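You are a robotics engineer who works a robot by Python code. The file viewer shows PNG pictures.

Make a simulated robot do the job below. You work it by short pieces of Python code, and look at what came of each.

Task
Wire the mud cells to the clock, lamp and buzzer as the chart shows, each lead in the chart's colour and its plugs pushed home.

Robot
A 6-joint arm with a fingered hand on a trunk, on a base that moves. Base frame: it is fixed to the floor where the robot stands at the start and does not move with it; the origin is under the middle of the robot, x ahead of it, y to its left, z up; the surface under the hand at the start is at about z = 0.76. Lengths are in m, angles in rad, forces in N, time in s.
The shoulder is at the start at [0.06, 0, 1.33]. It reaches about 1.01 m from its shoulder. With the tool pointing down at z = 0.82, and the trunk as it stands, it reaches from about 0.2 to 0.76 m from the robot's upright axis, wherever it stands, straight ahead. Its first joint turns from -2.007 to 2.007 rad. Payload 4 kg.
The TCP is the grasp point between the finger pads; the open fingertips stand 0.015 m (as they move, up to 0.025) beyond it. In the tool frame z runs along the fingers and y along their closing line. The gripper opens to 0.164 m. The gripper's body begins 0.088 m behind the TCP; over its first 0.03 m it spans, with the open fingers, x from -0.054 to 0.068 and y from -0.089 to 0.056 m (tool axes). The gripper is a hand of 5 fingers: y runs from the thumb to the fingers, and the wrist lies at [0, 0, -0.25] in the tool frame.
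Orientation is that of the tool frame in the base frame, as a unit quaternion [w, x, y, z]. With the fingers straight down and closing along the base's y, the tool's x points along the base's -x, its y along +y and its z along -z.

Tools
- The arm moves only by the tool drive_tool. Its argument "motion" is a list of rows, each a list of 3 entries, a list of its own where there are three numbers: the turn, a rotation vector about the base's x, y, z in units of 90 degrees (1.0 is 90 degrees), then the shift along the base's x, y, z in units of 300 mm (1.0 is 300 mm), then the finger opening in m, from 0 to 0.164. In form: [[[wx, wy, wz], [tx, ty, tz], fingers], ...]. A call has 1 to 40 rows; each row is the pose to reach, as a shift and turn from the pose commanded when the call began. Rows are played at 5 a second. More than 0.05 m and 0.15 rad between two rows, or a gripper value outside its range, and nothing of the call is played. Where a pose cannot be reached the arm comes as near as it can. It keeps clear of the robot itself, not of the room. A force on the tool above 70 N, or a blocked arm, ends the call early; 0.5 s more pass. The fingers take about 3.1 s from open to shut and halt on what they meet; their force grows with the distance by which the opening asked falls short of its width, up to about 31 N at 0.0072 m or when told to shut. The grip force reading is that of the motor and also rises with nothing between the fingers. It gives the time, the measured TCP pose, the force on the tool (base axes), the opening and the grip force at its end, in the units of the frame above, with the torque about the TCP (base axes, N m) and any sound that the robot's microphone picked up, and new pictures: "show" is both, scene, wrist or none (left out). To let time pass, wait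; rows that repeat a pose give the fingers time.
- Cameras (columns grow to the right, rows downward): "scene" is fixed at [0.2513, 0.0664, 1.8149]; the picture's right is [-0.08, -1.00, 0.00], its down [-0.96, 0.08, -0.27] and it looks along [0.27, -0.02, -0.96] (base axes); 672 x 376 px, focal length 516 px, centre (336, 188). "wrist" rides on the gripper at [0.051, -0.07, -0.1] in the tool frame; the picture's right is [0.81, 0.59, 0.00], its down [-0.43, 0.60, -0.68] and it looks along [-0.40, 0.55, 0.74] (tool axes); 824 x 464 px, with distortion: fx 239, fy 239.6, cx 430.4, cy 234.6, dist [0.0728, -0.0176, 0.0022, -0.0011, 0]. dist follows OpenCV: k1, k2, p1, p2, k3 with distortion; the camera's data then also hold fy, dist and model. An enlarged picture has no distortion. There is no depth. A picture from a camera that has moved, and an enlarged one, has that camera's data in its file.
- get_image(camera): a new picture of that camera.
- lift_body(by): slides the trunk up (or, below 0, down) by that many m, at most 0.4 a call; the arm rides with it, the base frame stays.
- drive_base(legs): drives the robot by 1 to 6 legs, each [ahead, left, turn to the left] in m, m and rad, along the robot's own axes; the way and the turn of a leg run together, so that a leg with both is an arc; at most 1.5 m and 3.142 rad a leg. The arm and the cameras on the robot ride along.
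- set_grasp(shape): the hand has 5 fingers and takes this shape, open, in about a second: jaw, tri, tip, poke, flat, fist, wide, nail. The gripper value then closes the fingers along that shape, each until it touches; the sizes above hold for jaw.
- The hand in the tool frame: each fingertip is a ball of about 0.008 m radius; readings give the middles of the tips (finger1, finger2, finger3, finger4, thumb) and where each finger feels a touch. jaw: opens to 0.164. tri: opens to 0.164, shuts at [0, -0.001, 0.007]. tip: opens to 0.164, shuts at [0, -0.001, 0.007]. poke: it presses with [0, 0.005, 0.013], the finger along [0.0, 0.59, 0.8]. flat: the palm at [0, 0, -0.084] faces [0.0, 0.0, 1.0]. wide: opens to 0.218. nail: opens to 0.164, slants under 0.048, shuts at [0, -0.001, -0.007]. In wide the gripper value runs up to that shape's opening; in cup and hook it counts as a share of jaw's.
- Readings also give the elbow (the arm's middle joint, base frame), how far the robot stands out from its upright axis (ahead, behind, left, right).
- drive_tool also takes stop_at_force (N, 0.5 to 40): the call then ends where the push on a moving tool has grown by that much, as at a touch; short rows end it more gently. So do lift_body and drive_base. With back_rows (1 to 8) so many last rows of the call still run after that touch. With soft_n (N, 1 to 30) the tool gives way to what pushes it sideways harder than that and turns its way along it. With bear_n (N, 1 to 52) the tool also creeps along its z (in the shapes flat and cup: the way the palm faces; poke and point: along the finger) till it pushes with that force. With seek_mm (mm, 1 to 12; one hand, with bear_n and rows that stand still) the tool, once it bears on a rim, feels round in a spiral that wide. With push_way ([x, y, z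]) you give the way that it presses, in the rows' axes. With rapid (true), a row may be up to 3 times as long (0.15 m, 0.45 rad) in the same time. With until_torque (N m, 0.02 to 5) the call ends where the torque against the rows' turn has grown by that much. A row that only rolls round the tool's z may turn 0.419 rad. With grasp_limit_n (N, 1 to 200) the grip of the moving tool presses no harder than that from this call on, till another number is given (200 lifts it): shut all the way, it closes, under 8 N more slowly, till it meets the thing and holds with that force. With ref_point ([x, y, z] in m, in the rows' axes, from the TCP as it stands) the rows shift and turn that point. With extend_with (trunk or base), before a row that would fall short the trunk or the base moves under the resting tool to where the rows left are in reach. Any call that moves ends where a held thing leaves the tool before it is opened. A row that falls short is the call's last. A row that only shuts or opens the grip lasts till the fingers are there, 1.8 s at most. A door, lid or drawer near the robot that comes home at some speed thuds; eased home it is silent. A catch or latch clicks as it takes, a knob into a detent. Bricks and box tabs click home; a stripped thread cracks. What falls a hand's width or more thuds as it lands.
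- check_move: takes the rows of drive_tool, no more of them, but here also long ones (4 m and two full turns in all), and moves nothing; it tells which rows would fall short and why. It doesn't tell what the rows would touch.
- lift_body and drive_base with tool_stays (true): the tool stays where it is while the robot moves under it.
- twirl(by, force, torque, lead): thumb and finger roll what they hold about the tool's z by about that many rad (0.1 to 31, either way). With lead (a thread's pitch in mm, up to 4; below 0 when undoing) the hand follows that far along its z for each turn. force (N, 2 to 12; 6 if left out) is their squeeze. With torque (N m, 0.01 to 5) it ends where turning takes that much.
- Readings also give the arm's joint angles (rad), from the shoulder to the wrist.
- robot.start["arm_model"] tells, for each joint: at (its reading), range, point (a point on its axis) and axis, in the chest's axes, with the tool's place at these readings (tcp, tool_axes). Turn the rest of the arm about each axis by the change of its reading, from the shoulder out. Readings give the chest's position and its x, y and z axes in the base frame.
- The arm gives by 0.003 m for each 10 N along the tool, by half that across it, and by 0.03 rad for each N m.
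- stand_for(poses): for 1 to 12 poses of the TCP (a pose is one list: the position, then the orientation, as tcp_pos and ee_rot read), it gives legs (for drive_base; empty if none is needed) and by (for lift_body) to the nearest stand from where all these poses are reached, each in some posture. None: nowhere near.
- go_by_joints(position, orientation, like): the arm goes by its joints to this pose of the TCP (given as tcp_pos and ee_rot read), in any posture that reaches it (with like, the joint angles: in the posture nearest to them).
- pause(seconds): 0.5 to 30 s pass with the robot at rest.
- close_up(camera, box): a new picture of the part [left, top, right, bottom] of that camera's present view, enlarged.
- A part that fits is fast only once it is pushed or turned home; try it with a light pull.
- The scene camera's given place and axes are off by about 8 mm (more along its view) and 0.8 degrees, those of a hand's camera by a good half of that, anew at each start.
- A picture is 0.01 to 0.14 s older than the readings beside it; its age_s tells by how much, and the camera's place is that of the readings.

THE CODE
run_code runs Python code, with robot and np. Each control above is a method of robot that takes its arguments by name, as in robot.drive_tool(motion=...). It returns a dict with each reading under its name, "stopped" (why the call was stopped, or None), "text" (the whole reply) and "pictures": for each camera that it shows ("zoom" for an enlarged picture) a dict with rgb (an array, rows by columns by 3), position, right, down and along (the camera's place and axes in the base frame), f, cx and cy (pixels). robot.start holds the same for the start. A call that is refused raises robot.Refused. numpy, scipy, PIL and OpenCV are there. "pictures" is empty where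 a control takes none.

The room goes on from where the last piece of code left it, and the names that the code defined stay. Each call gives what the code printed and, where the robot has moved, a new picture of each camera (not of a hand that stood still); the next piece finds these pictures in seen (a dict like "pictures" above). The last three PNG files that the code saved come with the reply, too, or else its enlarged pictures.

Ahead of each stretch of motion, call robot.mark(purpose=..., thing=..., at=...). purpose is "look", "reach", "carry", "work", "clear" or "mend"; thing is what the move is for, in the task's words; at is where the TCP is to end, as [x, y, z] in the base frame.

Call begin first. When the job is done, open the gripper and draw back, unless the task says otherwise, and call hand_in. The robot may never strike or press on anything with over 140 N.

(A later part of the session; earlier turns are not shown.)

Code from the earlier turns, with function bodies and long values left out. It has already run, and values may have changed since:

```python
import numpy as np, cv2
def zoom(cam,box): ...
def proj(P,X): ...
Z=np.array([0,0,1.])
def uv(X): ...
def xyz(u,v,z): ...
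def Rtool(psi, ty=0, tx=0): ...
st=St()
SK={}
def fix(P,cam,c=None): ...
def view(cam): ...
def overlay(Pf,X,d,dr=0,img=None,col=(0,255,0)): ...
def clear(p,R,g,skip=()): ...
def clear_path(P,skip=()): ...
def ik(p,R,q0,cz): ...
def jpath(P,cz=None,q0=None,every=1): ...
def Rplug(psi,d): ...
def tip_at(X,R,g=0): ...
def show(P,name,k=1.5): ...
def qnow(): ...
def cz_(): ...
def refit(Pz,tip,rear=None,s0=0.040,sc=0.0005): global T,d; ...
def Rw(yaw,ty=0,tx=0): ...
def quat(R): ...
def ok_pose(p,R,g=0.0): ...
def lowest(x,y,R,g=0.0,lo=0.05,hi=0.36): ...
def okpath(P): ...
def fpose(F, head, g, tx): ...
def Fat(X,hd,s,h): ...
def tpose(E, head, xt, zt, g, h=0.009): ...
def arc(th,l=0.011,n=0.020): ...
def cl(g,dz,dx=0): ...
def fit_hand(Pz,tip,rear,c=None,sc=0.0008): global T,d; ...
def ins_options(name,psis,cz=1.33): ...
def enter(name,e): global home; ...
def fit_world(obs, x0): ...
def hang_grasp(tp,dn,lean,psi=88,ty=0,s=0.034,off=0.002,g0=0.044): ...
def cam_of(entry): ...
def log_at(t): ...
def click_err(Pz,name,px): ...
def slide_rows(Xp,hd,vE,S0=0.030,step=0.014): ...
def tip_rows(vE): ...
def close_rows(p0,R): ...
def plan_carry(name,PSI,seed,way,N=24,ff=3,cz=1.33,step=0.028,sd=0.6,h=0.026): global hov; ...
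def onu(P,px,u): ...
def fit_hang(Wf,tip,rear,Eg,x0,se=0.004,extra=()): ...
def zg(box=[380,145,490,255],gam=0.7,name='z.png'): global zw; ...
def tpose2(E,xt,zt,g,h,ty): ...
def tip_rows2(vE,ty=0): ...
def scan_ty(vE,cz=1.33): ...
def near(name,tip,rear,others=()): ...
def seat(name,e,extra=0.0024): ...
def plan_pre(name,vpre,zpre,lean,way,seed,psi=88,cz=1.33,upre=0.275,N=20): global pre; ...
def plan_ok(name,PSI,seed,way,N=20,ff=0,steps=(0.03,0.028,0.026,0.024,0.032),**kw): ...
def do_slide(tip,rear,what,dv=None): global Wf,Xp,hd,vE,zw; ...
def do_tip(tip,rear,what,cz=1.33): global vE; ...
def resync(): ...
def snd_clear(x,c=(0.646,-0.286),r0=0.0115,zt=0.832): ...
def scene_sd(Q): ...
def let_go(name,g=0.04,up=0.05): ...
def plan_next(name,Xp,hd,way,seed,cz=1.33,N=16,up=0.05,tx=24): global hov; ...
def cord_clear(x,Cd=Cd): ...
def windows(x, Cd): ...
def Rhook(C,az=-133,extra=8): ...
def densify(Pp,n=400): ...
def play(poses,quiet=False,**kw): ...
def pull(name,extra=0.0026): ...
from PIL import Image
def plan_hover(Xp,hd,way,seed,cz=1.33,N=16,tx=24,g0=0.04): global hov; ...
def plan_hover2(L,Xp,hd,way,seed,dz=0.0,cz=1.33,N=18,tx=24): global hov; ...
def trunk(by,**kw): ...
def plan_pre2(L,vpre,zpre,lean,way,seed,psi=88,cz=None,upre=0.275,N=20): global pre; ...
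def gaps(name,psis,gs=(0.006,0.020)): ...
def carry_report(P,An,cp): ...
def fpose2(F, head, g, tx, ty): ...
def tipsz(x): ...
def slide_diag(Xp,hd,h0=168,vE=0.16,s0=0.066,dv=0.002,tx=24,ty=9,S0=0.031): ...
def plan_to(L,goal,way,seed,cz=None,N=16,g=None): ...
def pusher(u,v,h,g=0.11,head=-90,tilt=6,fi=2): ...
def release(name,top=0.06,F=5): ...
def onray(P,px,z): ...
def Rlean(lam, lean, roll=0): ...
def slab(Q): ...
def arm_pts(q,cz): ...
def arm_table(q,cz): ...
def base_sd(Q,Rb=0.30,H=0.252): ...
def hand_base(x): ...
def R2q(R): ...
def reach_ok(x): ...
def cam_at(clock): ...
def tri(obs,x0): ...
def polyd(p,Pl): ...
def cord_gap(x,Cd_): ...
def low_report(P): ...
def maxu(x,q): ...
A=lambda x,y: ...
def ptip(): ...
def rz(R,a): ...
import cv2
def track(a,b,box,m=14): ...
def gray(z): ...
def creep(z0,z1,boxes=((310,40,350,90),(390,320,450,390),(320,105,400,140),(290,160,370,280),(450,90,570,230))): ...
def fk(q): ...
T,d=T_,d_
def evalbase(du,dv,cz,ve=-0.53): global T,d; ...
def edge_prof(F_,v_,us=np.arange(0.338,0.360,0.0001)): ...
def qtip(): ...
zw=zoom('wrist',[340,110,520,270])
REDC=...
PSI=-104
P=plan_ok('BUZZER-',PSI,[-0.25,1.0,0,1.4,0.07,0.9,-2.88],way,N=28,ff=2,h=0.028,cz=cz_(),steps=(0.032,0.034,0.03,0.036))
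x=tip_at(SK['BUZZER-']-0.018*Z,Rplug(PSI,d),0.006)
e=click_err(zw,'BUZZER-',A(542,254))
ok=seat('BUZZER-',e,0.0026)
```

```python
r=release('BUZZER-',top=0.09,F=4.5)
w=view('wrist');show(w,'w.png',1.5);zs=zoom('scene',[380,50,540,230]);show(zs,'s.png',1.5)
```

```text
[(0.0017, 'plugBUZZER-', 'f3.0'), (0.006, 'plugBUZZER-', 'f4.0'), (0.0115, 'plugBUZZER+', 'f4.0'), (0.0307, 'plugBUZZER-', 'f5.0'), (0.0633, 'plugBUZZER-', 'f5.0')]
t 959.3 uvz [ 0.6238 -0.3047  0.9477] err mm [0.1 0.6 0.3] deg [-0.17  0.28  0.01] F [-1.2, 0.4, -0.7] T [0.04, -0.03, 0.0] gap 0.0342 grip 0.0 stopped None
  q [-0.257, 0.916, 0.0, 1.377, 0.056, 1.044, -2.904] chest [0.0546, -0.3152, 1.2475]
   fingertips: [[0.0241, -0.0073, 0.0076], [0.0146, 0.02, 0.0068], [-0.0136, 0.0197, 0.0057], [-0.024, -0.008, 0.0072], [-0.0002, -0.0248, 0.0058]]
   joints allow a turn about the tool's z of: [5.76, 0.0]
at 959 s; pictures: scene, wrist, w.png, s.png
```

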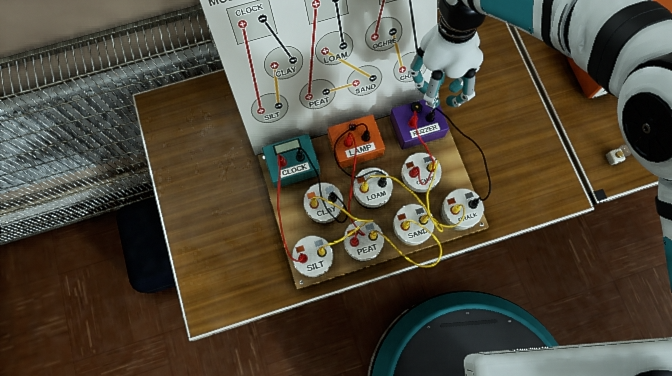

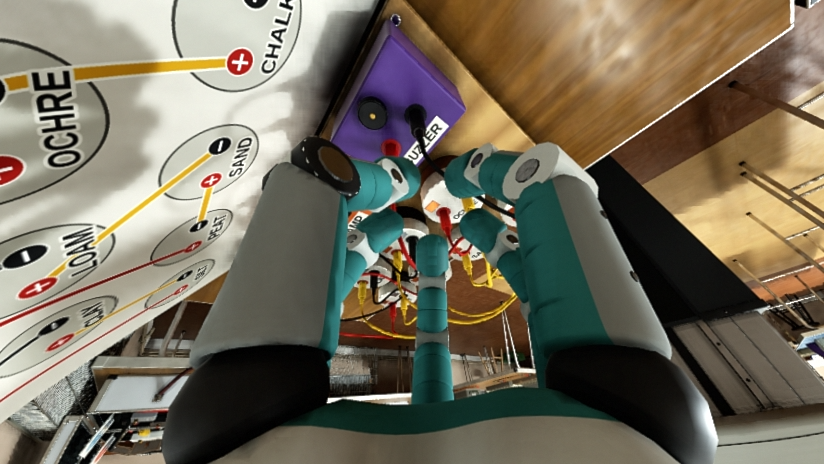

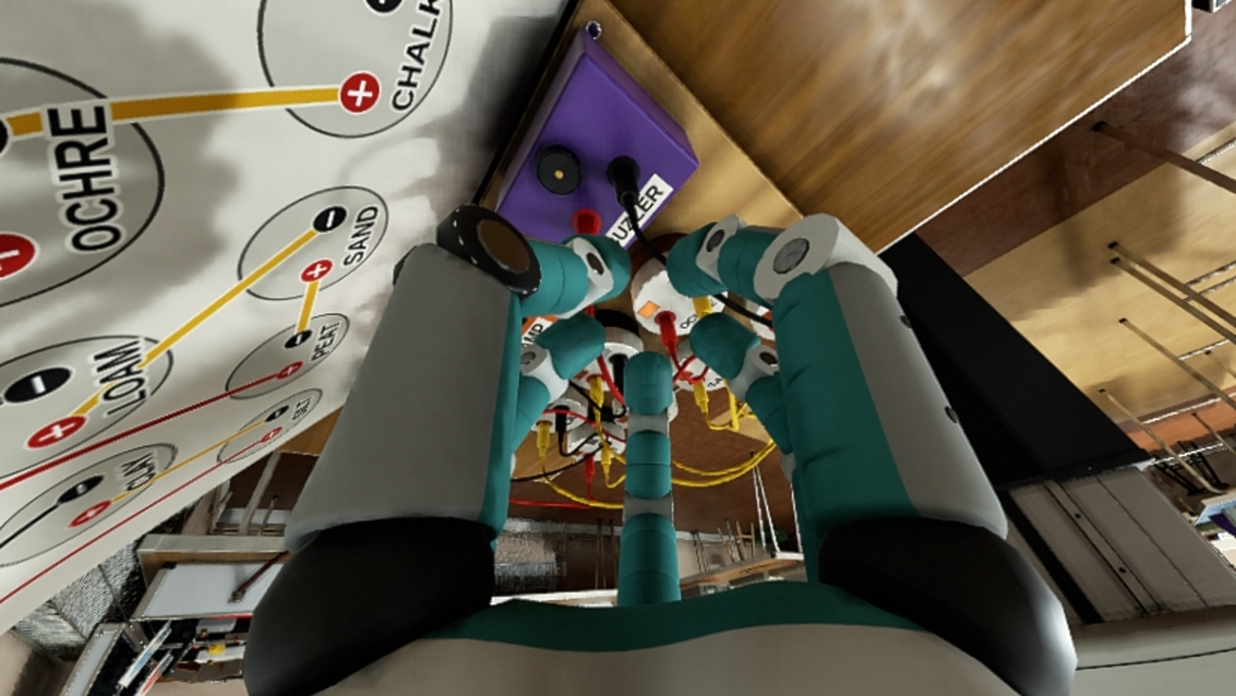

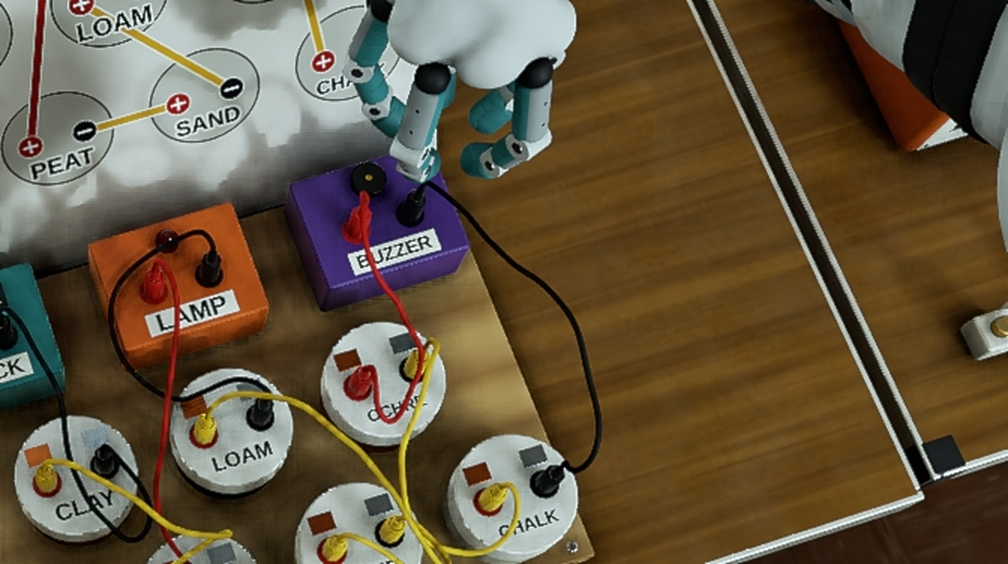

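```python
goal=(xyz(0.47,-0.47,1.10),Rtool(-135,0,-8),0.12)
P=plan_to([],goal,[xyz(0.618,-0.312,1.0),xyz(0.57,-0.37,1.065)],[0.15,0.4,0,1.9,0.1,1.0,-2.8],N=14)
P=[(x[0],x[1],0.034 if i<2 else 0.034+(0.12-0.034)*(i-1)/(len(P)-2)) for i,x in enumerate(P)]
cp=clear_path(P);jpath(P,every=0);print([round(cord_gap(x,REDC)[0],3) for x in P]);assert okpath(P)
robot.mark(purpose='clear',thing='wired board',at=[float(a) for a in P[-1][0]])
r=play(P)
zs=zoom('scene',[245,85,515,300]);show(zs,'s.png',2.0)
```

```text
goal q [ 0.11  0.31  0.    1.94  0.07  1.02 -2.74]
min clearance (0.0816, 'plugBUZZER-', 'f5.0', 0) of 9 rows
max dq 0.10 max e 0.0000 min margin 0.11
[0.045, 0.074, 0.105, 0.133, 0.159, 0.184, 0.211, 0.236, 0.247]
t 961.6 uvz [ 0.469  -0.4701  1.0979] err mm [-1.  -0.3 -2.1] deg [ 0.05 -0.09  0.21] F [-0.5, 0.3, 0.5] T [0.01, -0.01, 0.04] gap 0.0818 grip 0.0 stopped None
  q [0.113, 0.305, 0.0, 1.95, 0.073, 1.012, -2.744] chest [0.0542, -0.3155, 1.2477]
   fingertips: [[0.0456, -0.015, 0.0073], [0.0271, 0.0391, 0.0076], [-0.0275, 0.0387, 0.0059], [-0.0458, -0.0145, 0.0072], [0.0004, -0.0485, 0.0063]]
   joints allow a turn about the tool's z of: [5.76, -0.175]
at 962 s; pictures: scene, wrist, s.png
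```

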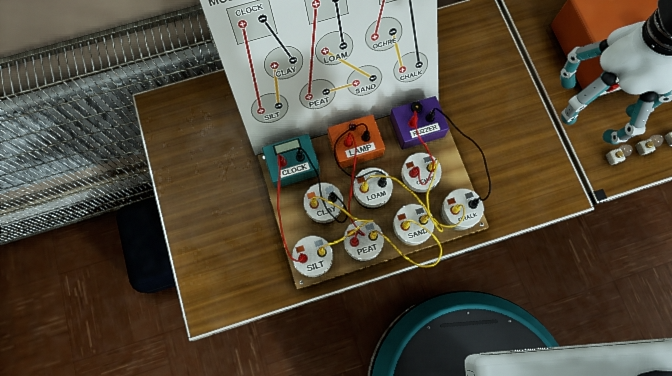

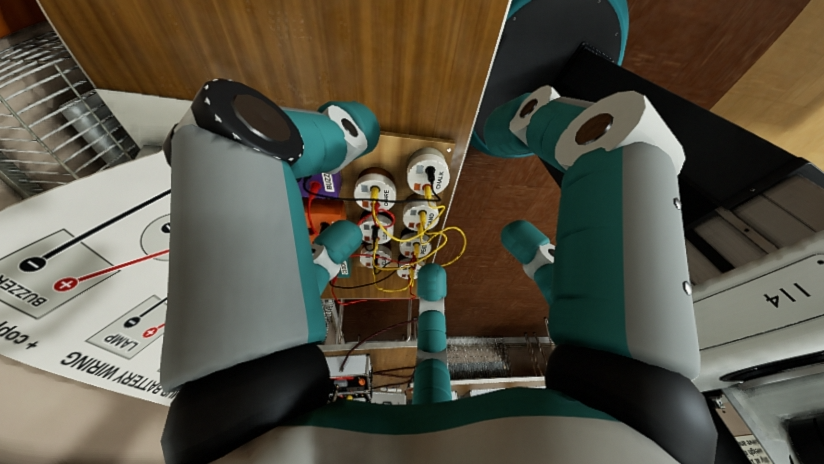

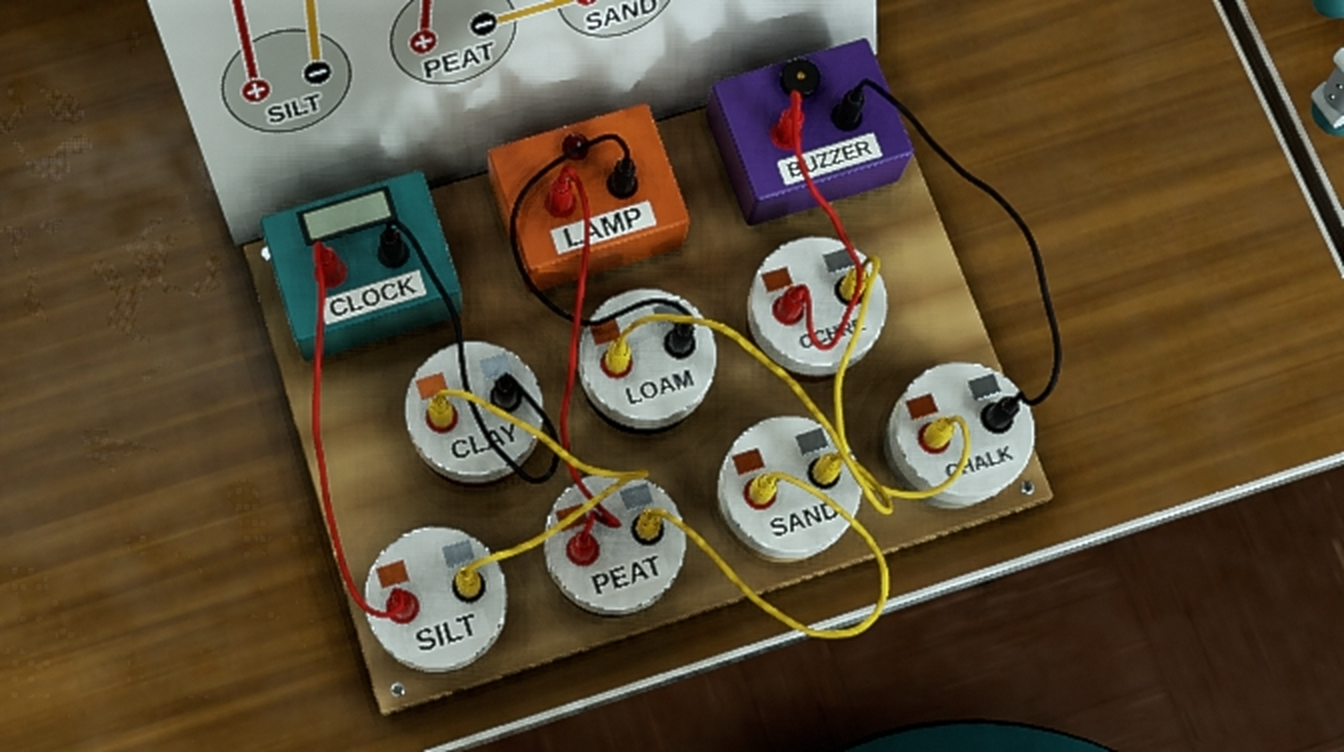

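```python
S_f=fix(view('scene'),'scene');tiles=[]
for n_ in sorted(SK):
    c=proj(S_f,SK[n_]+0.015*Z);z=zoom('scene',[c[0]-56,c[1]-31,c[0]+56,c[1]+31]);F=fix(z,'scene')
    im=np.array(overlay(F,SK[n_]-0.018*Z,-Z));raw=z['rgb'];x,y=[int(round(a)) for a in proj(F,SK[n_]+0.015*Z)]
    cut=lambda I:cv2.resize(np.clip((I[y-62:y+62,x-50:x+50]/255.)**0.65*255,0,255).astype(np.uint8),(175,217),interpolation=cv2.INTER_CUBIC)
    t=np.hstack([cut(raw),cut(im)]).copy();cv2.putText(t,n_,(4,18),0,0.6,(0,0,255),2);tiles.append(t)
Image.fromarray(np.vstack([np.hstack(tiles[i:i+4]) for i in range(0,20,4)])).save('plugs.png')
show(zoom('scene',[195,0,445,135]),'chart.png',1.6)
zw=zoom('wrist',[295,135,475,305]);show(np.clip((zw['rgb']/255.)**0.75*255,0,255).astype(np.uint8),'side.png',1.7)
print([(l['clock'],x) for l in st.log for x in l['text'].split('\n') if 'heard' in x])
print('max force',max(np.linalg.norm(l['force']) for l in st.log if 'force' in l))
```

```text
[(23.9, 'heard: thud'), (123.0, 'heard: snap'), (179.8, 'heard: snap'), (240.8, 'heard: thud'), (269.4, 'heard: snap'), (292.1, 'heard: snap'), (324.9, 'heard: snap'), (347.2, 'heard: snap'), (378.8, 'heard: snap'), (405.0, 'heard: snap'), (439.4, 'heard: snap'), (464.4, 'heard: snap'), (468.1, 'heard: pop'), (499.9, 'heard: pop'), (515.4, 'heard: snap'), (540.1, 'heard: snap'), (573.1, 'heard: snap'), (599.8, 'heard: snap'), (646.3, 'heard: snap'), (671.6, 'heard: snap'), (726.7, 'heard: snap'), (754.5, 'heard: snap'), (842.8, 'heard: snap'), (869.6, 'heard: snap'), (925.0, 'heard: snap'), (952.4, 'heard: snap')]
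max force 20.969740103301234
at 962 s; pictures: plugs.png, chart.png, side.png
```

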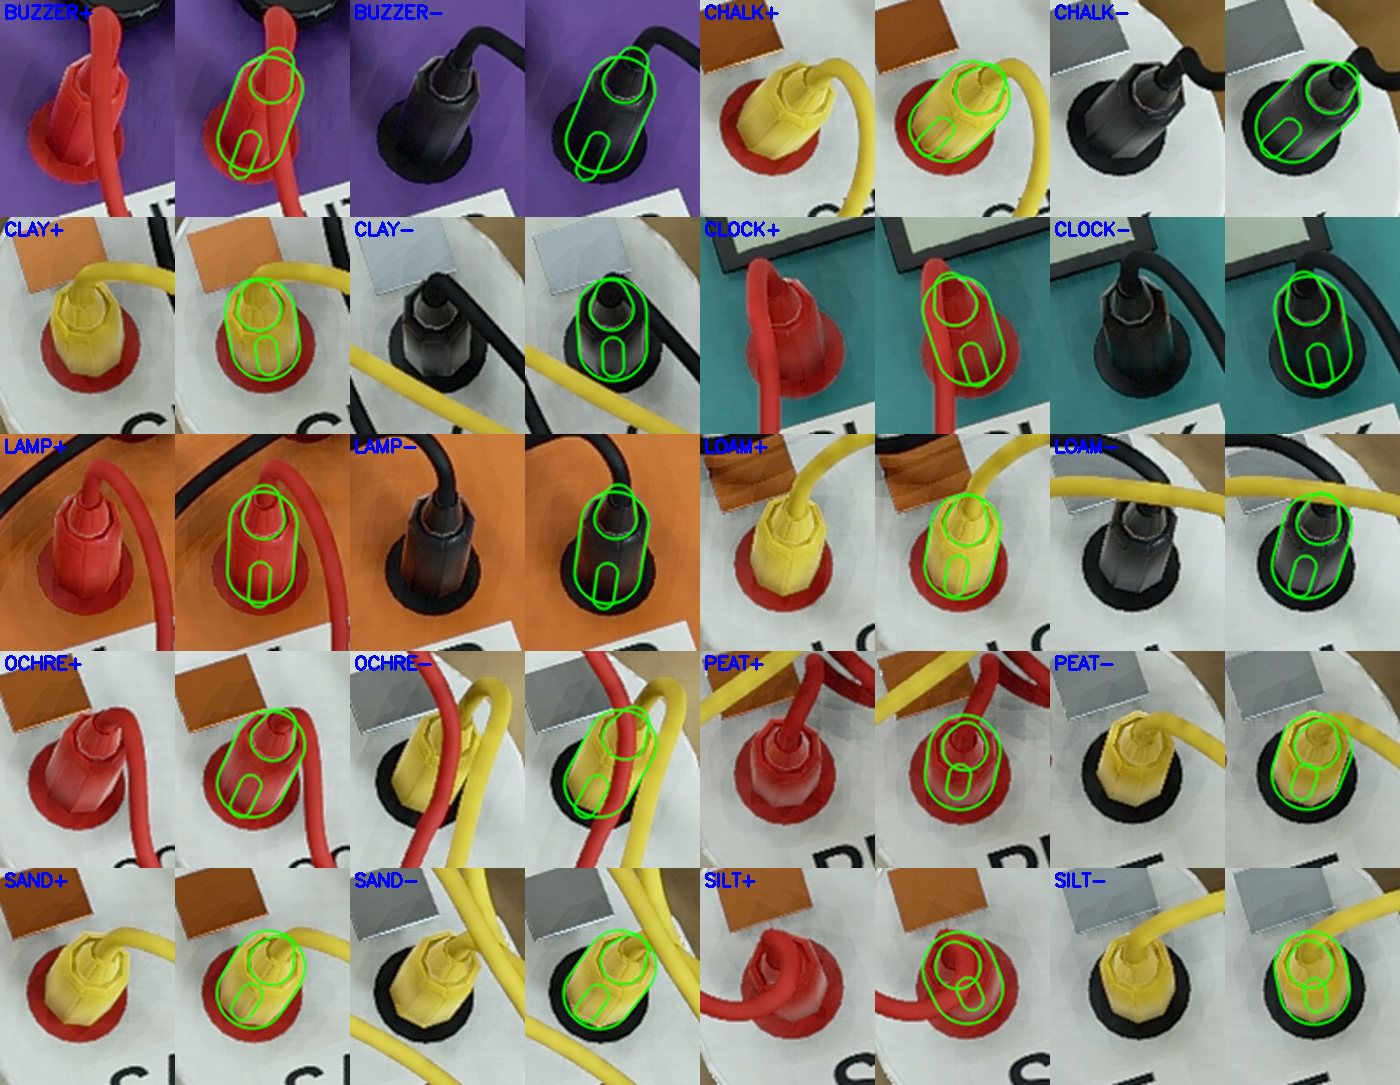

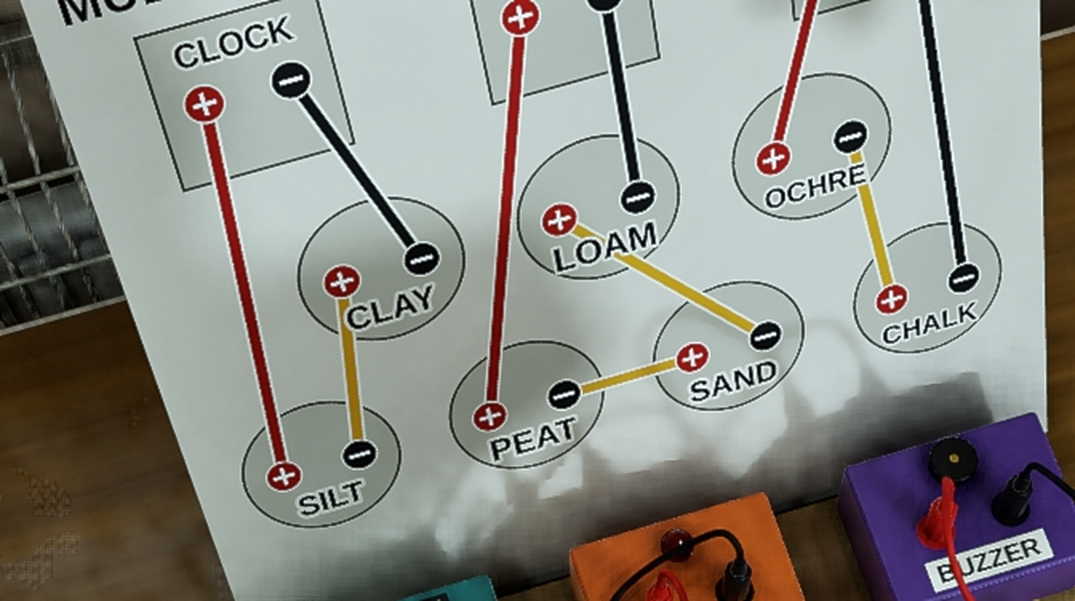

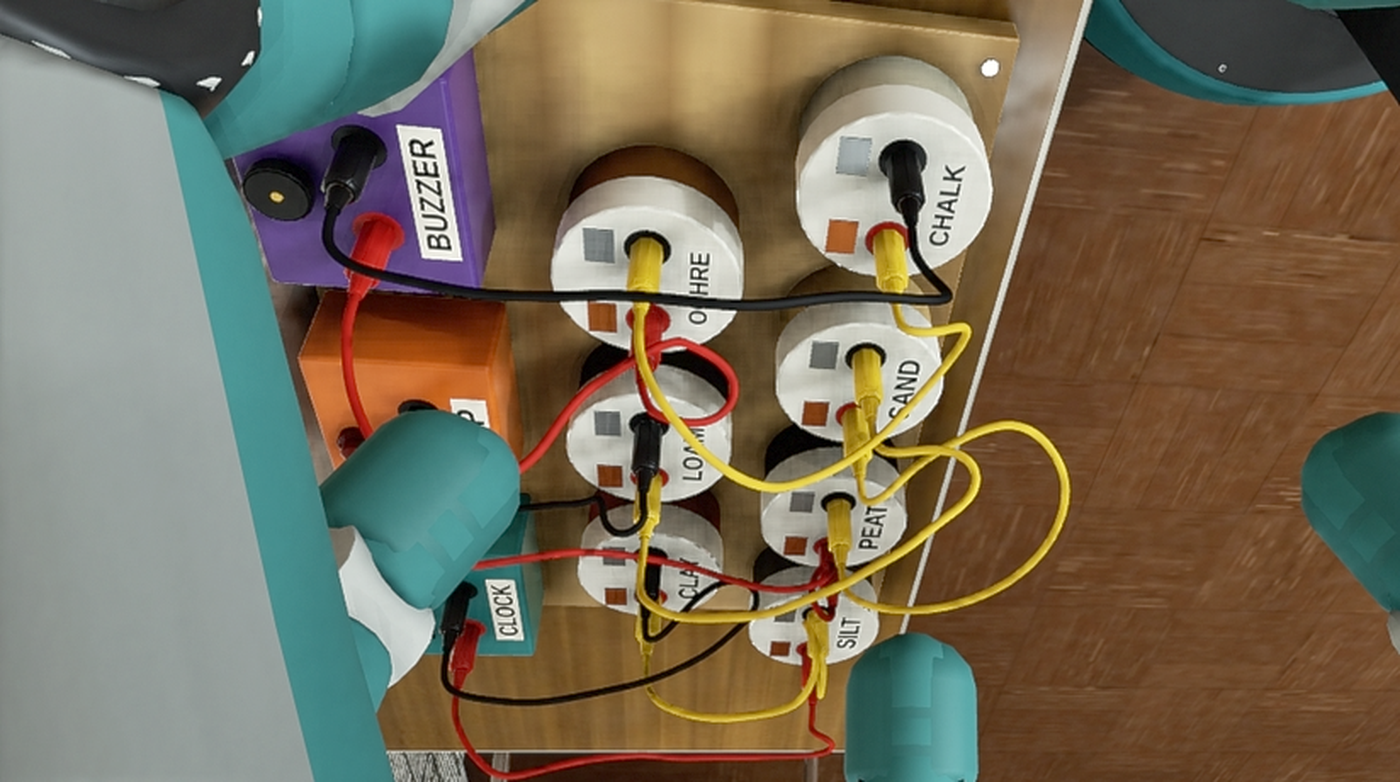

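```python
state={}
for l in st.log:
    for snd in ('snap','pop'):
        if 'heard: '+snd in l['text']:
            p_=np.array(l['tcp_pos']);n_=min(SK,key=lambda n:np.linalg.norm((SK[n]-p_)[:2]));state[n_]=snd
            if 430<l['clock']<545: print(l['clock'],snd,n_,uv(p_).round(3),l['finger_gap'])
print(len(state),set(state.values()))
a=robot.start['pictures']['scene']['rgb'];b=view('scene')['rgb']
show(np.vstack([a,b]),'cmp.png',1.6)
```

```text
439.4 snap OCHRE+ [ 0.52  -0.231  0.855] 0.0172
464.4 snap BUZZER+ [ 0.616 -0.267  0.842] 0.0091
468.1 pop BUZZER- [ 0.603 -0.295  0.945] 0.0375
499.9 pop OCHRE+ [ 0.517 -0.229  0.874] 0.005
515.4 snap OCHRE+ [ 0.521 -0.23   0.844] 0.0053
540.1 snap BUZZER+ [ 0.621 -0.27   0.842] 0.0088
20 {'snap'}
at 962 s; pictures: cmp.png
```

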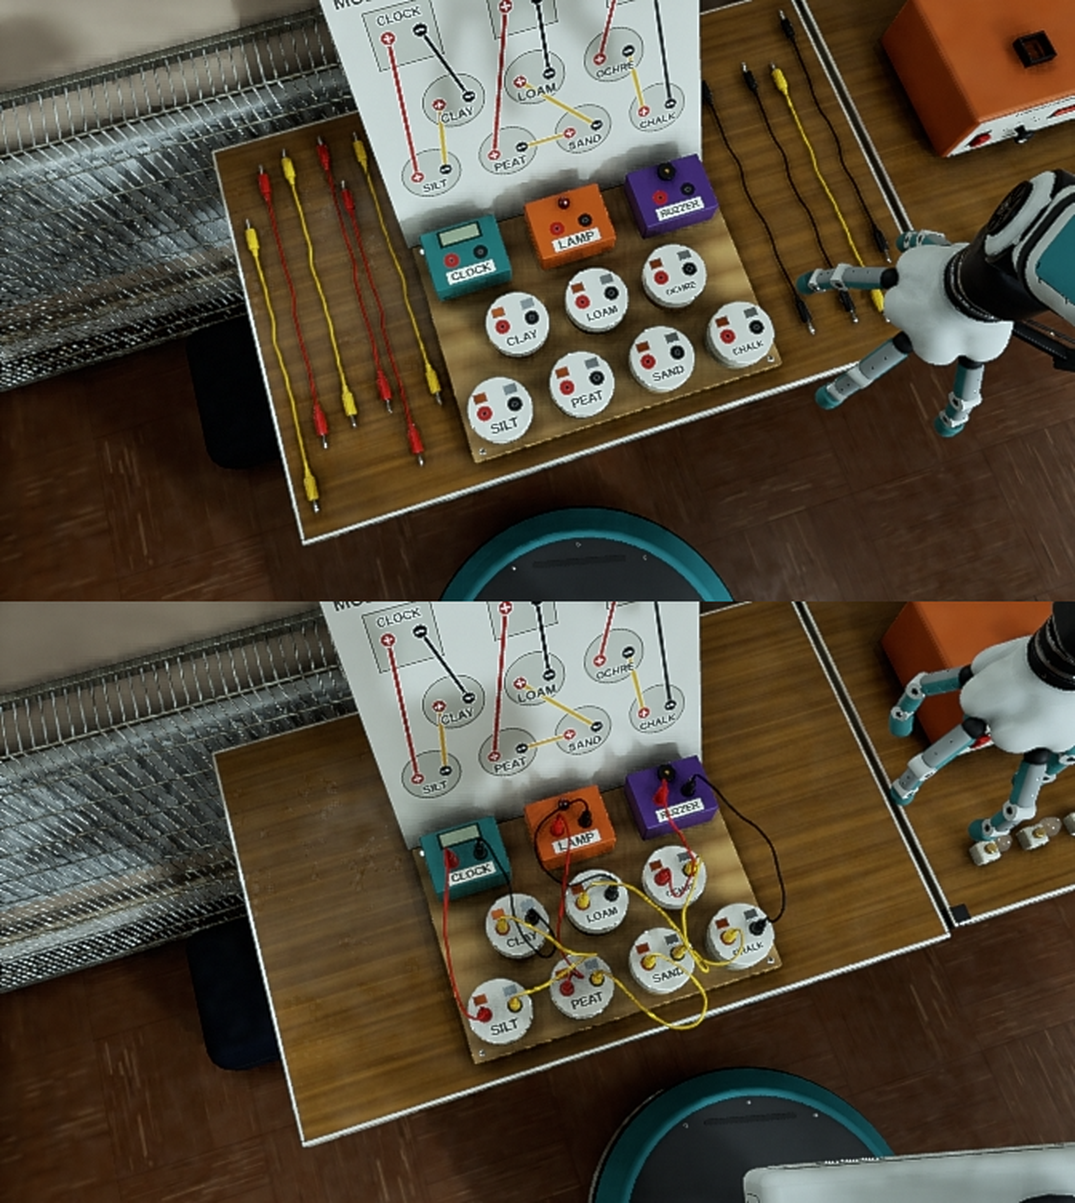

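Request:
hand_in()

```text
Handed in.
```

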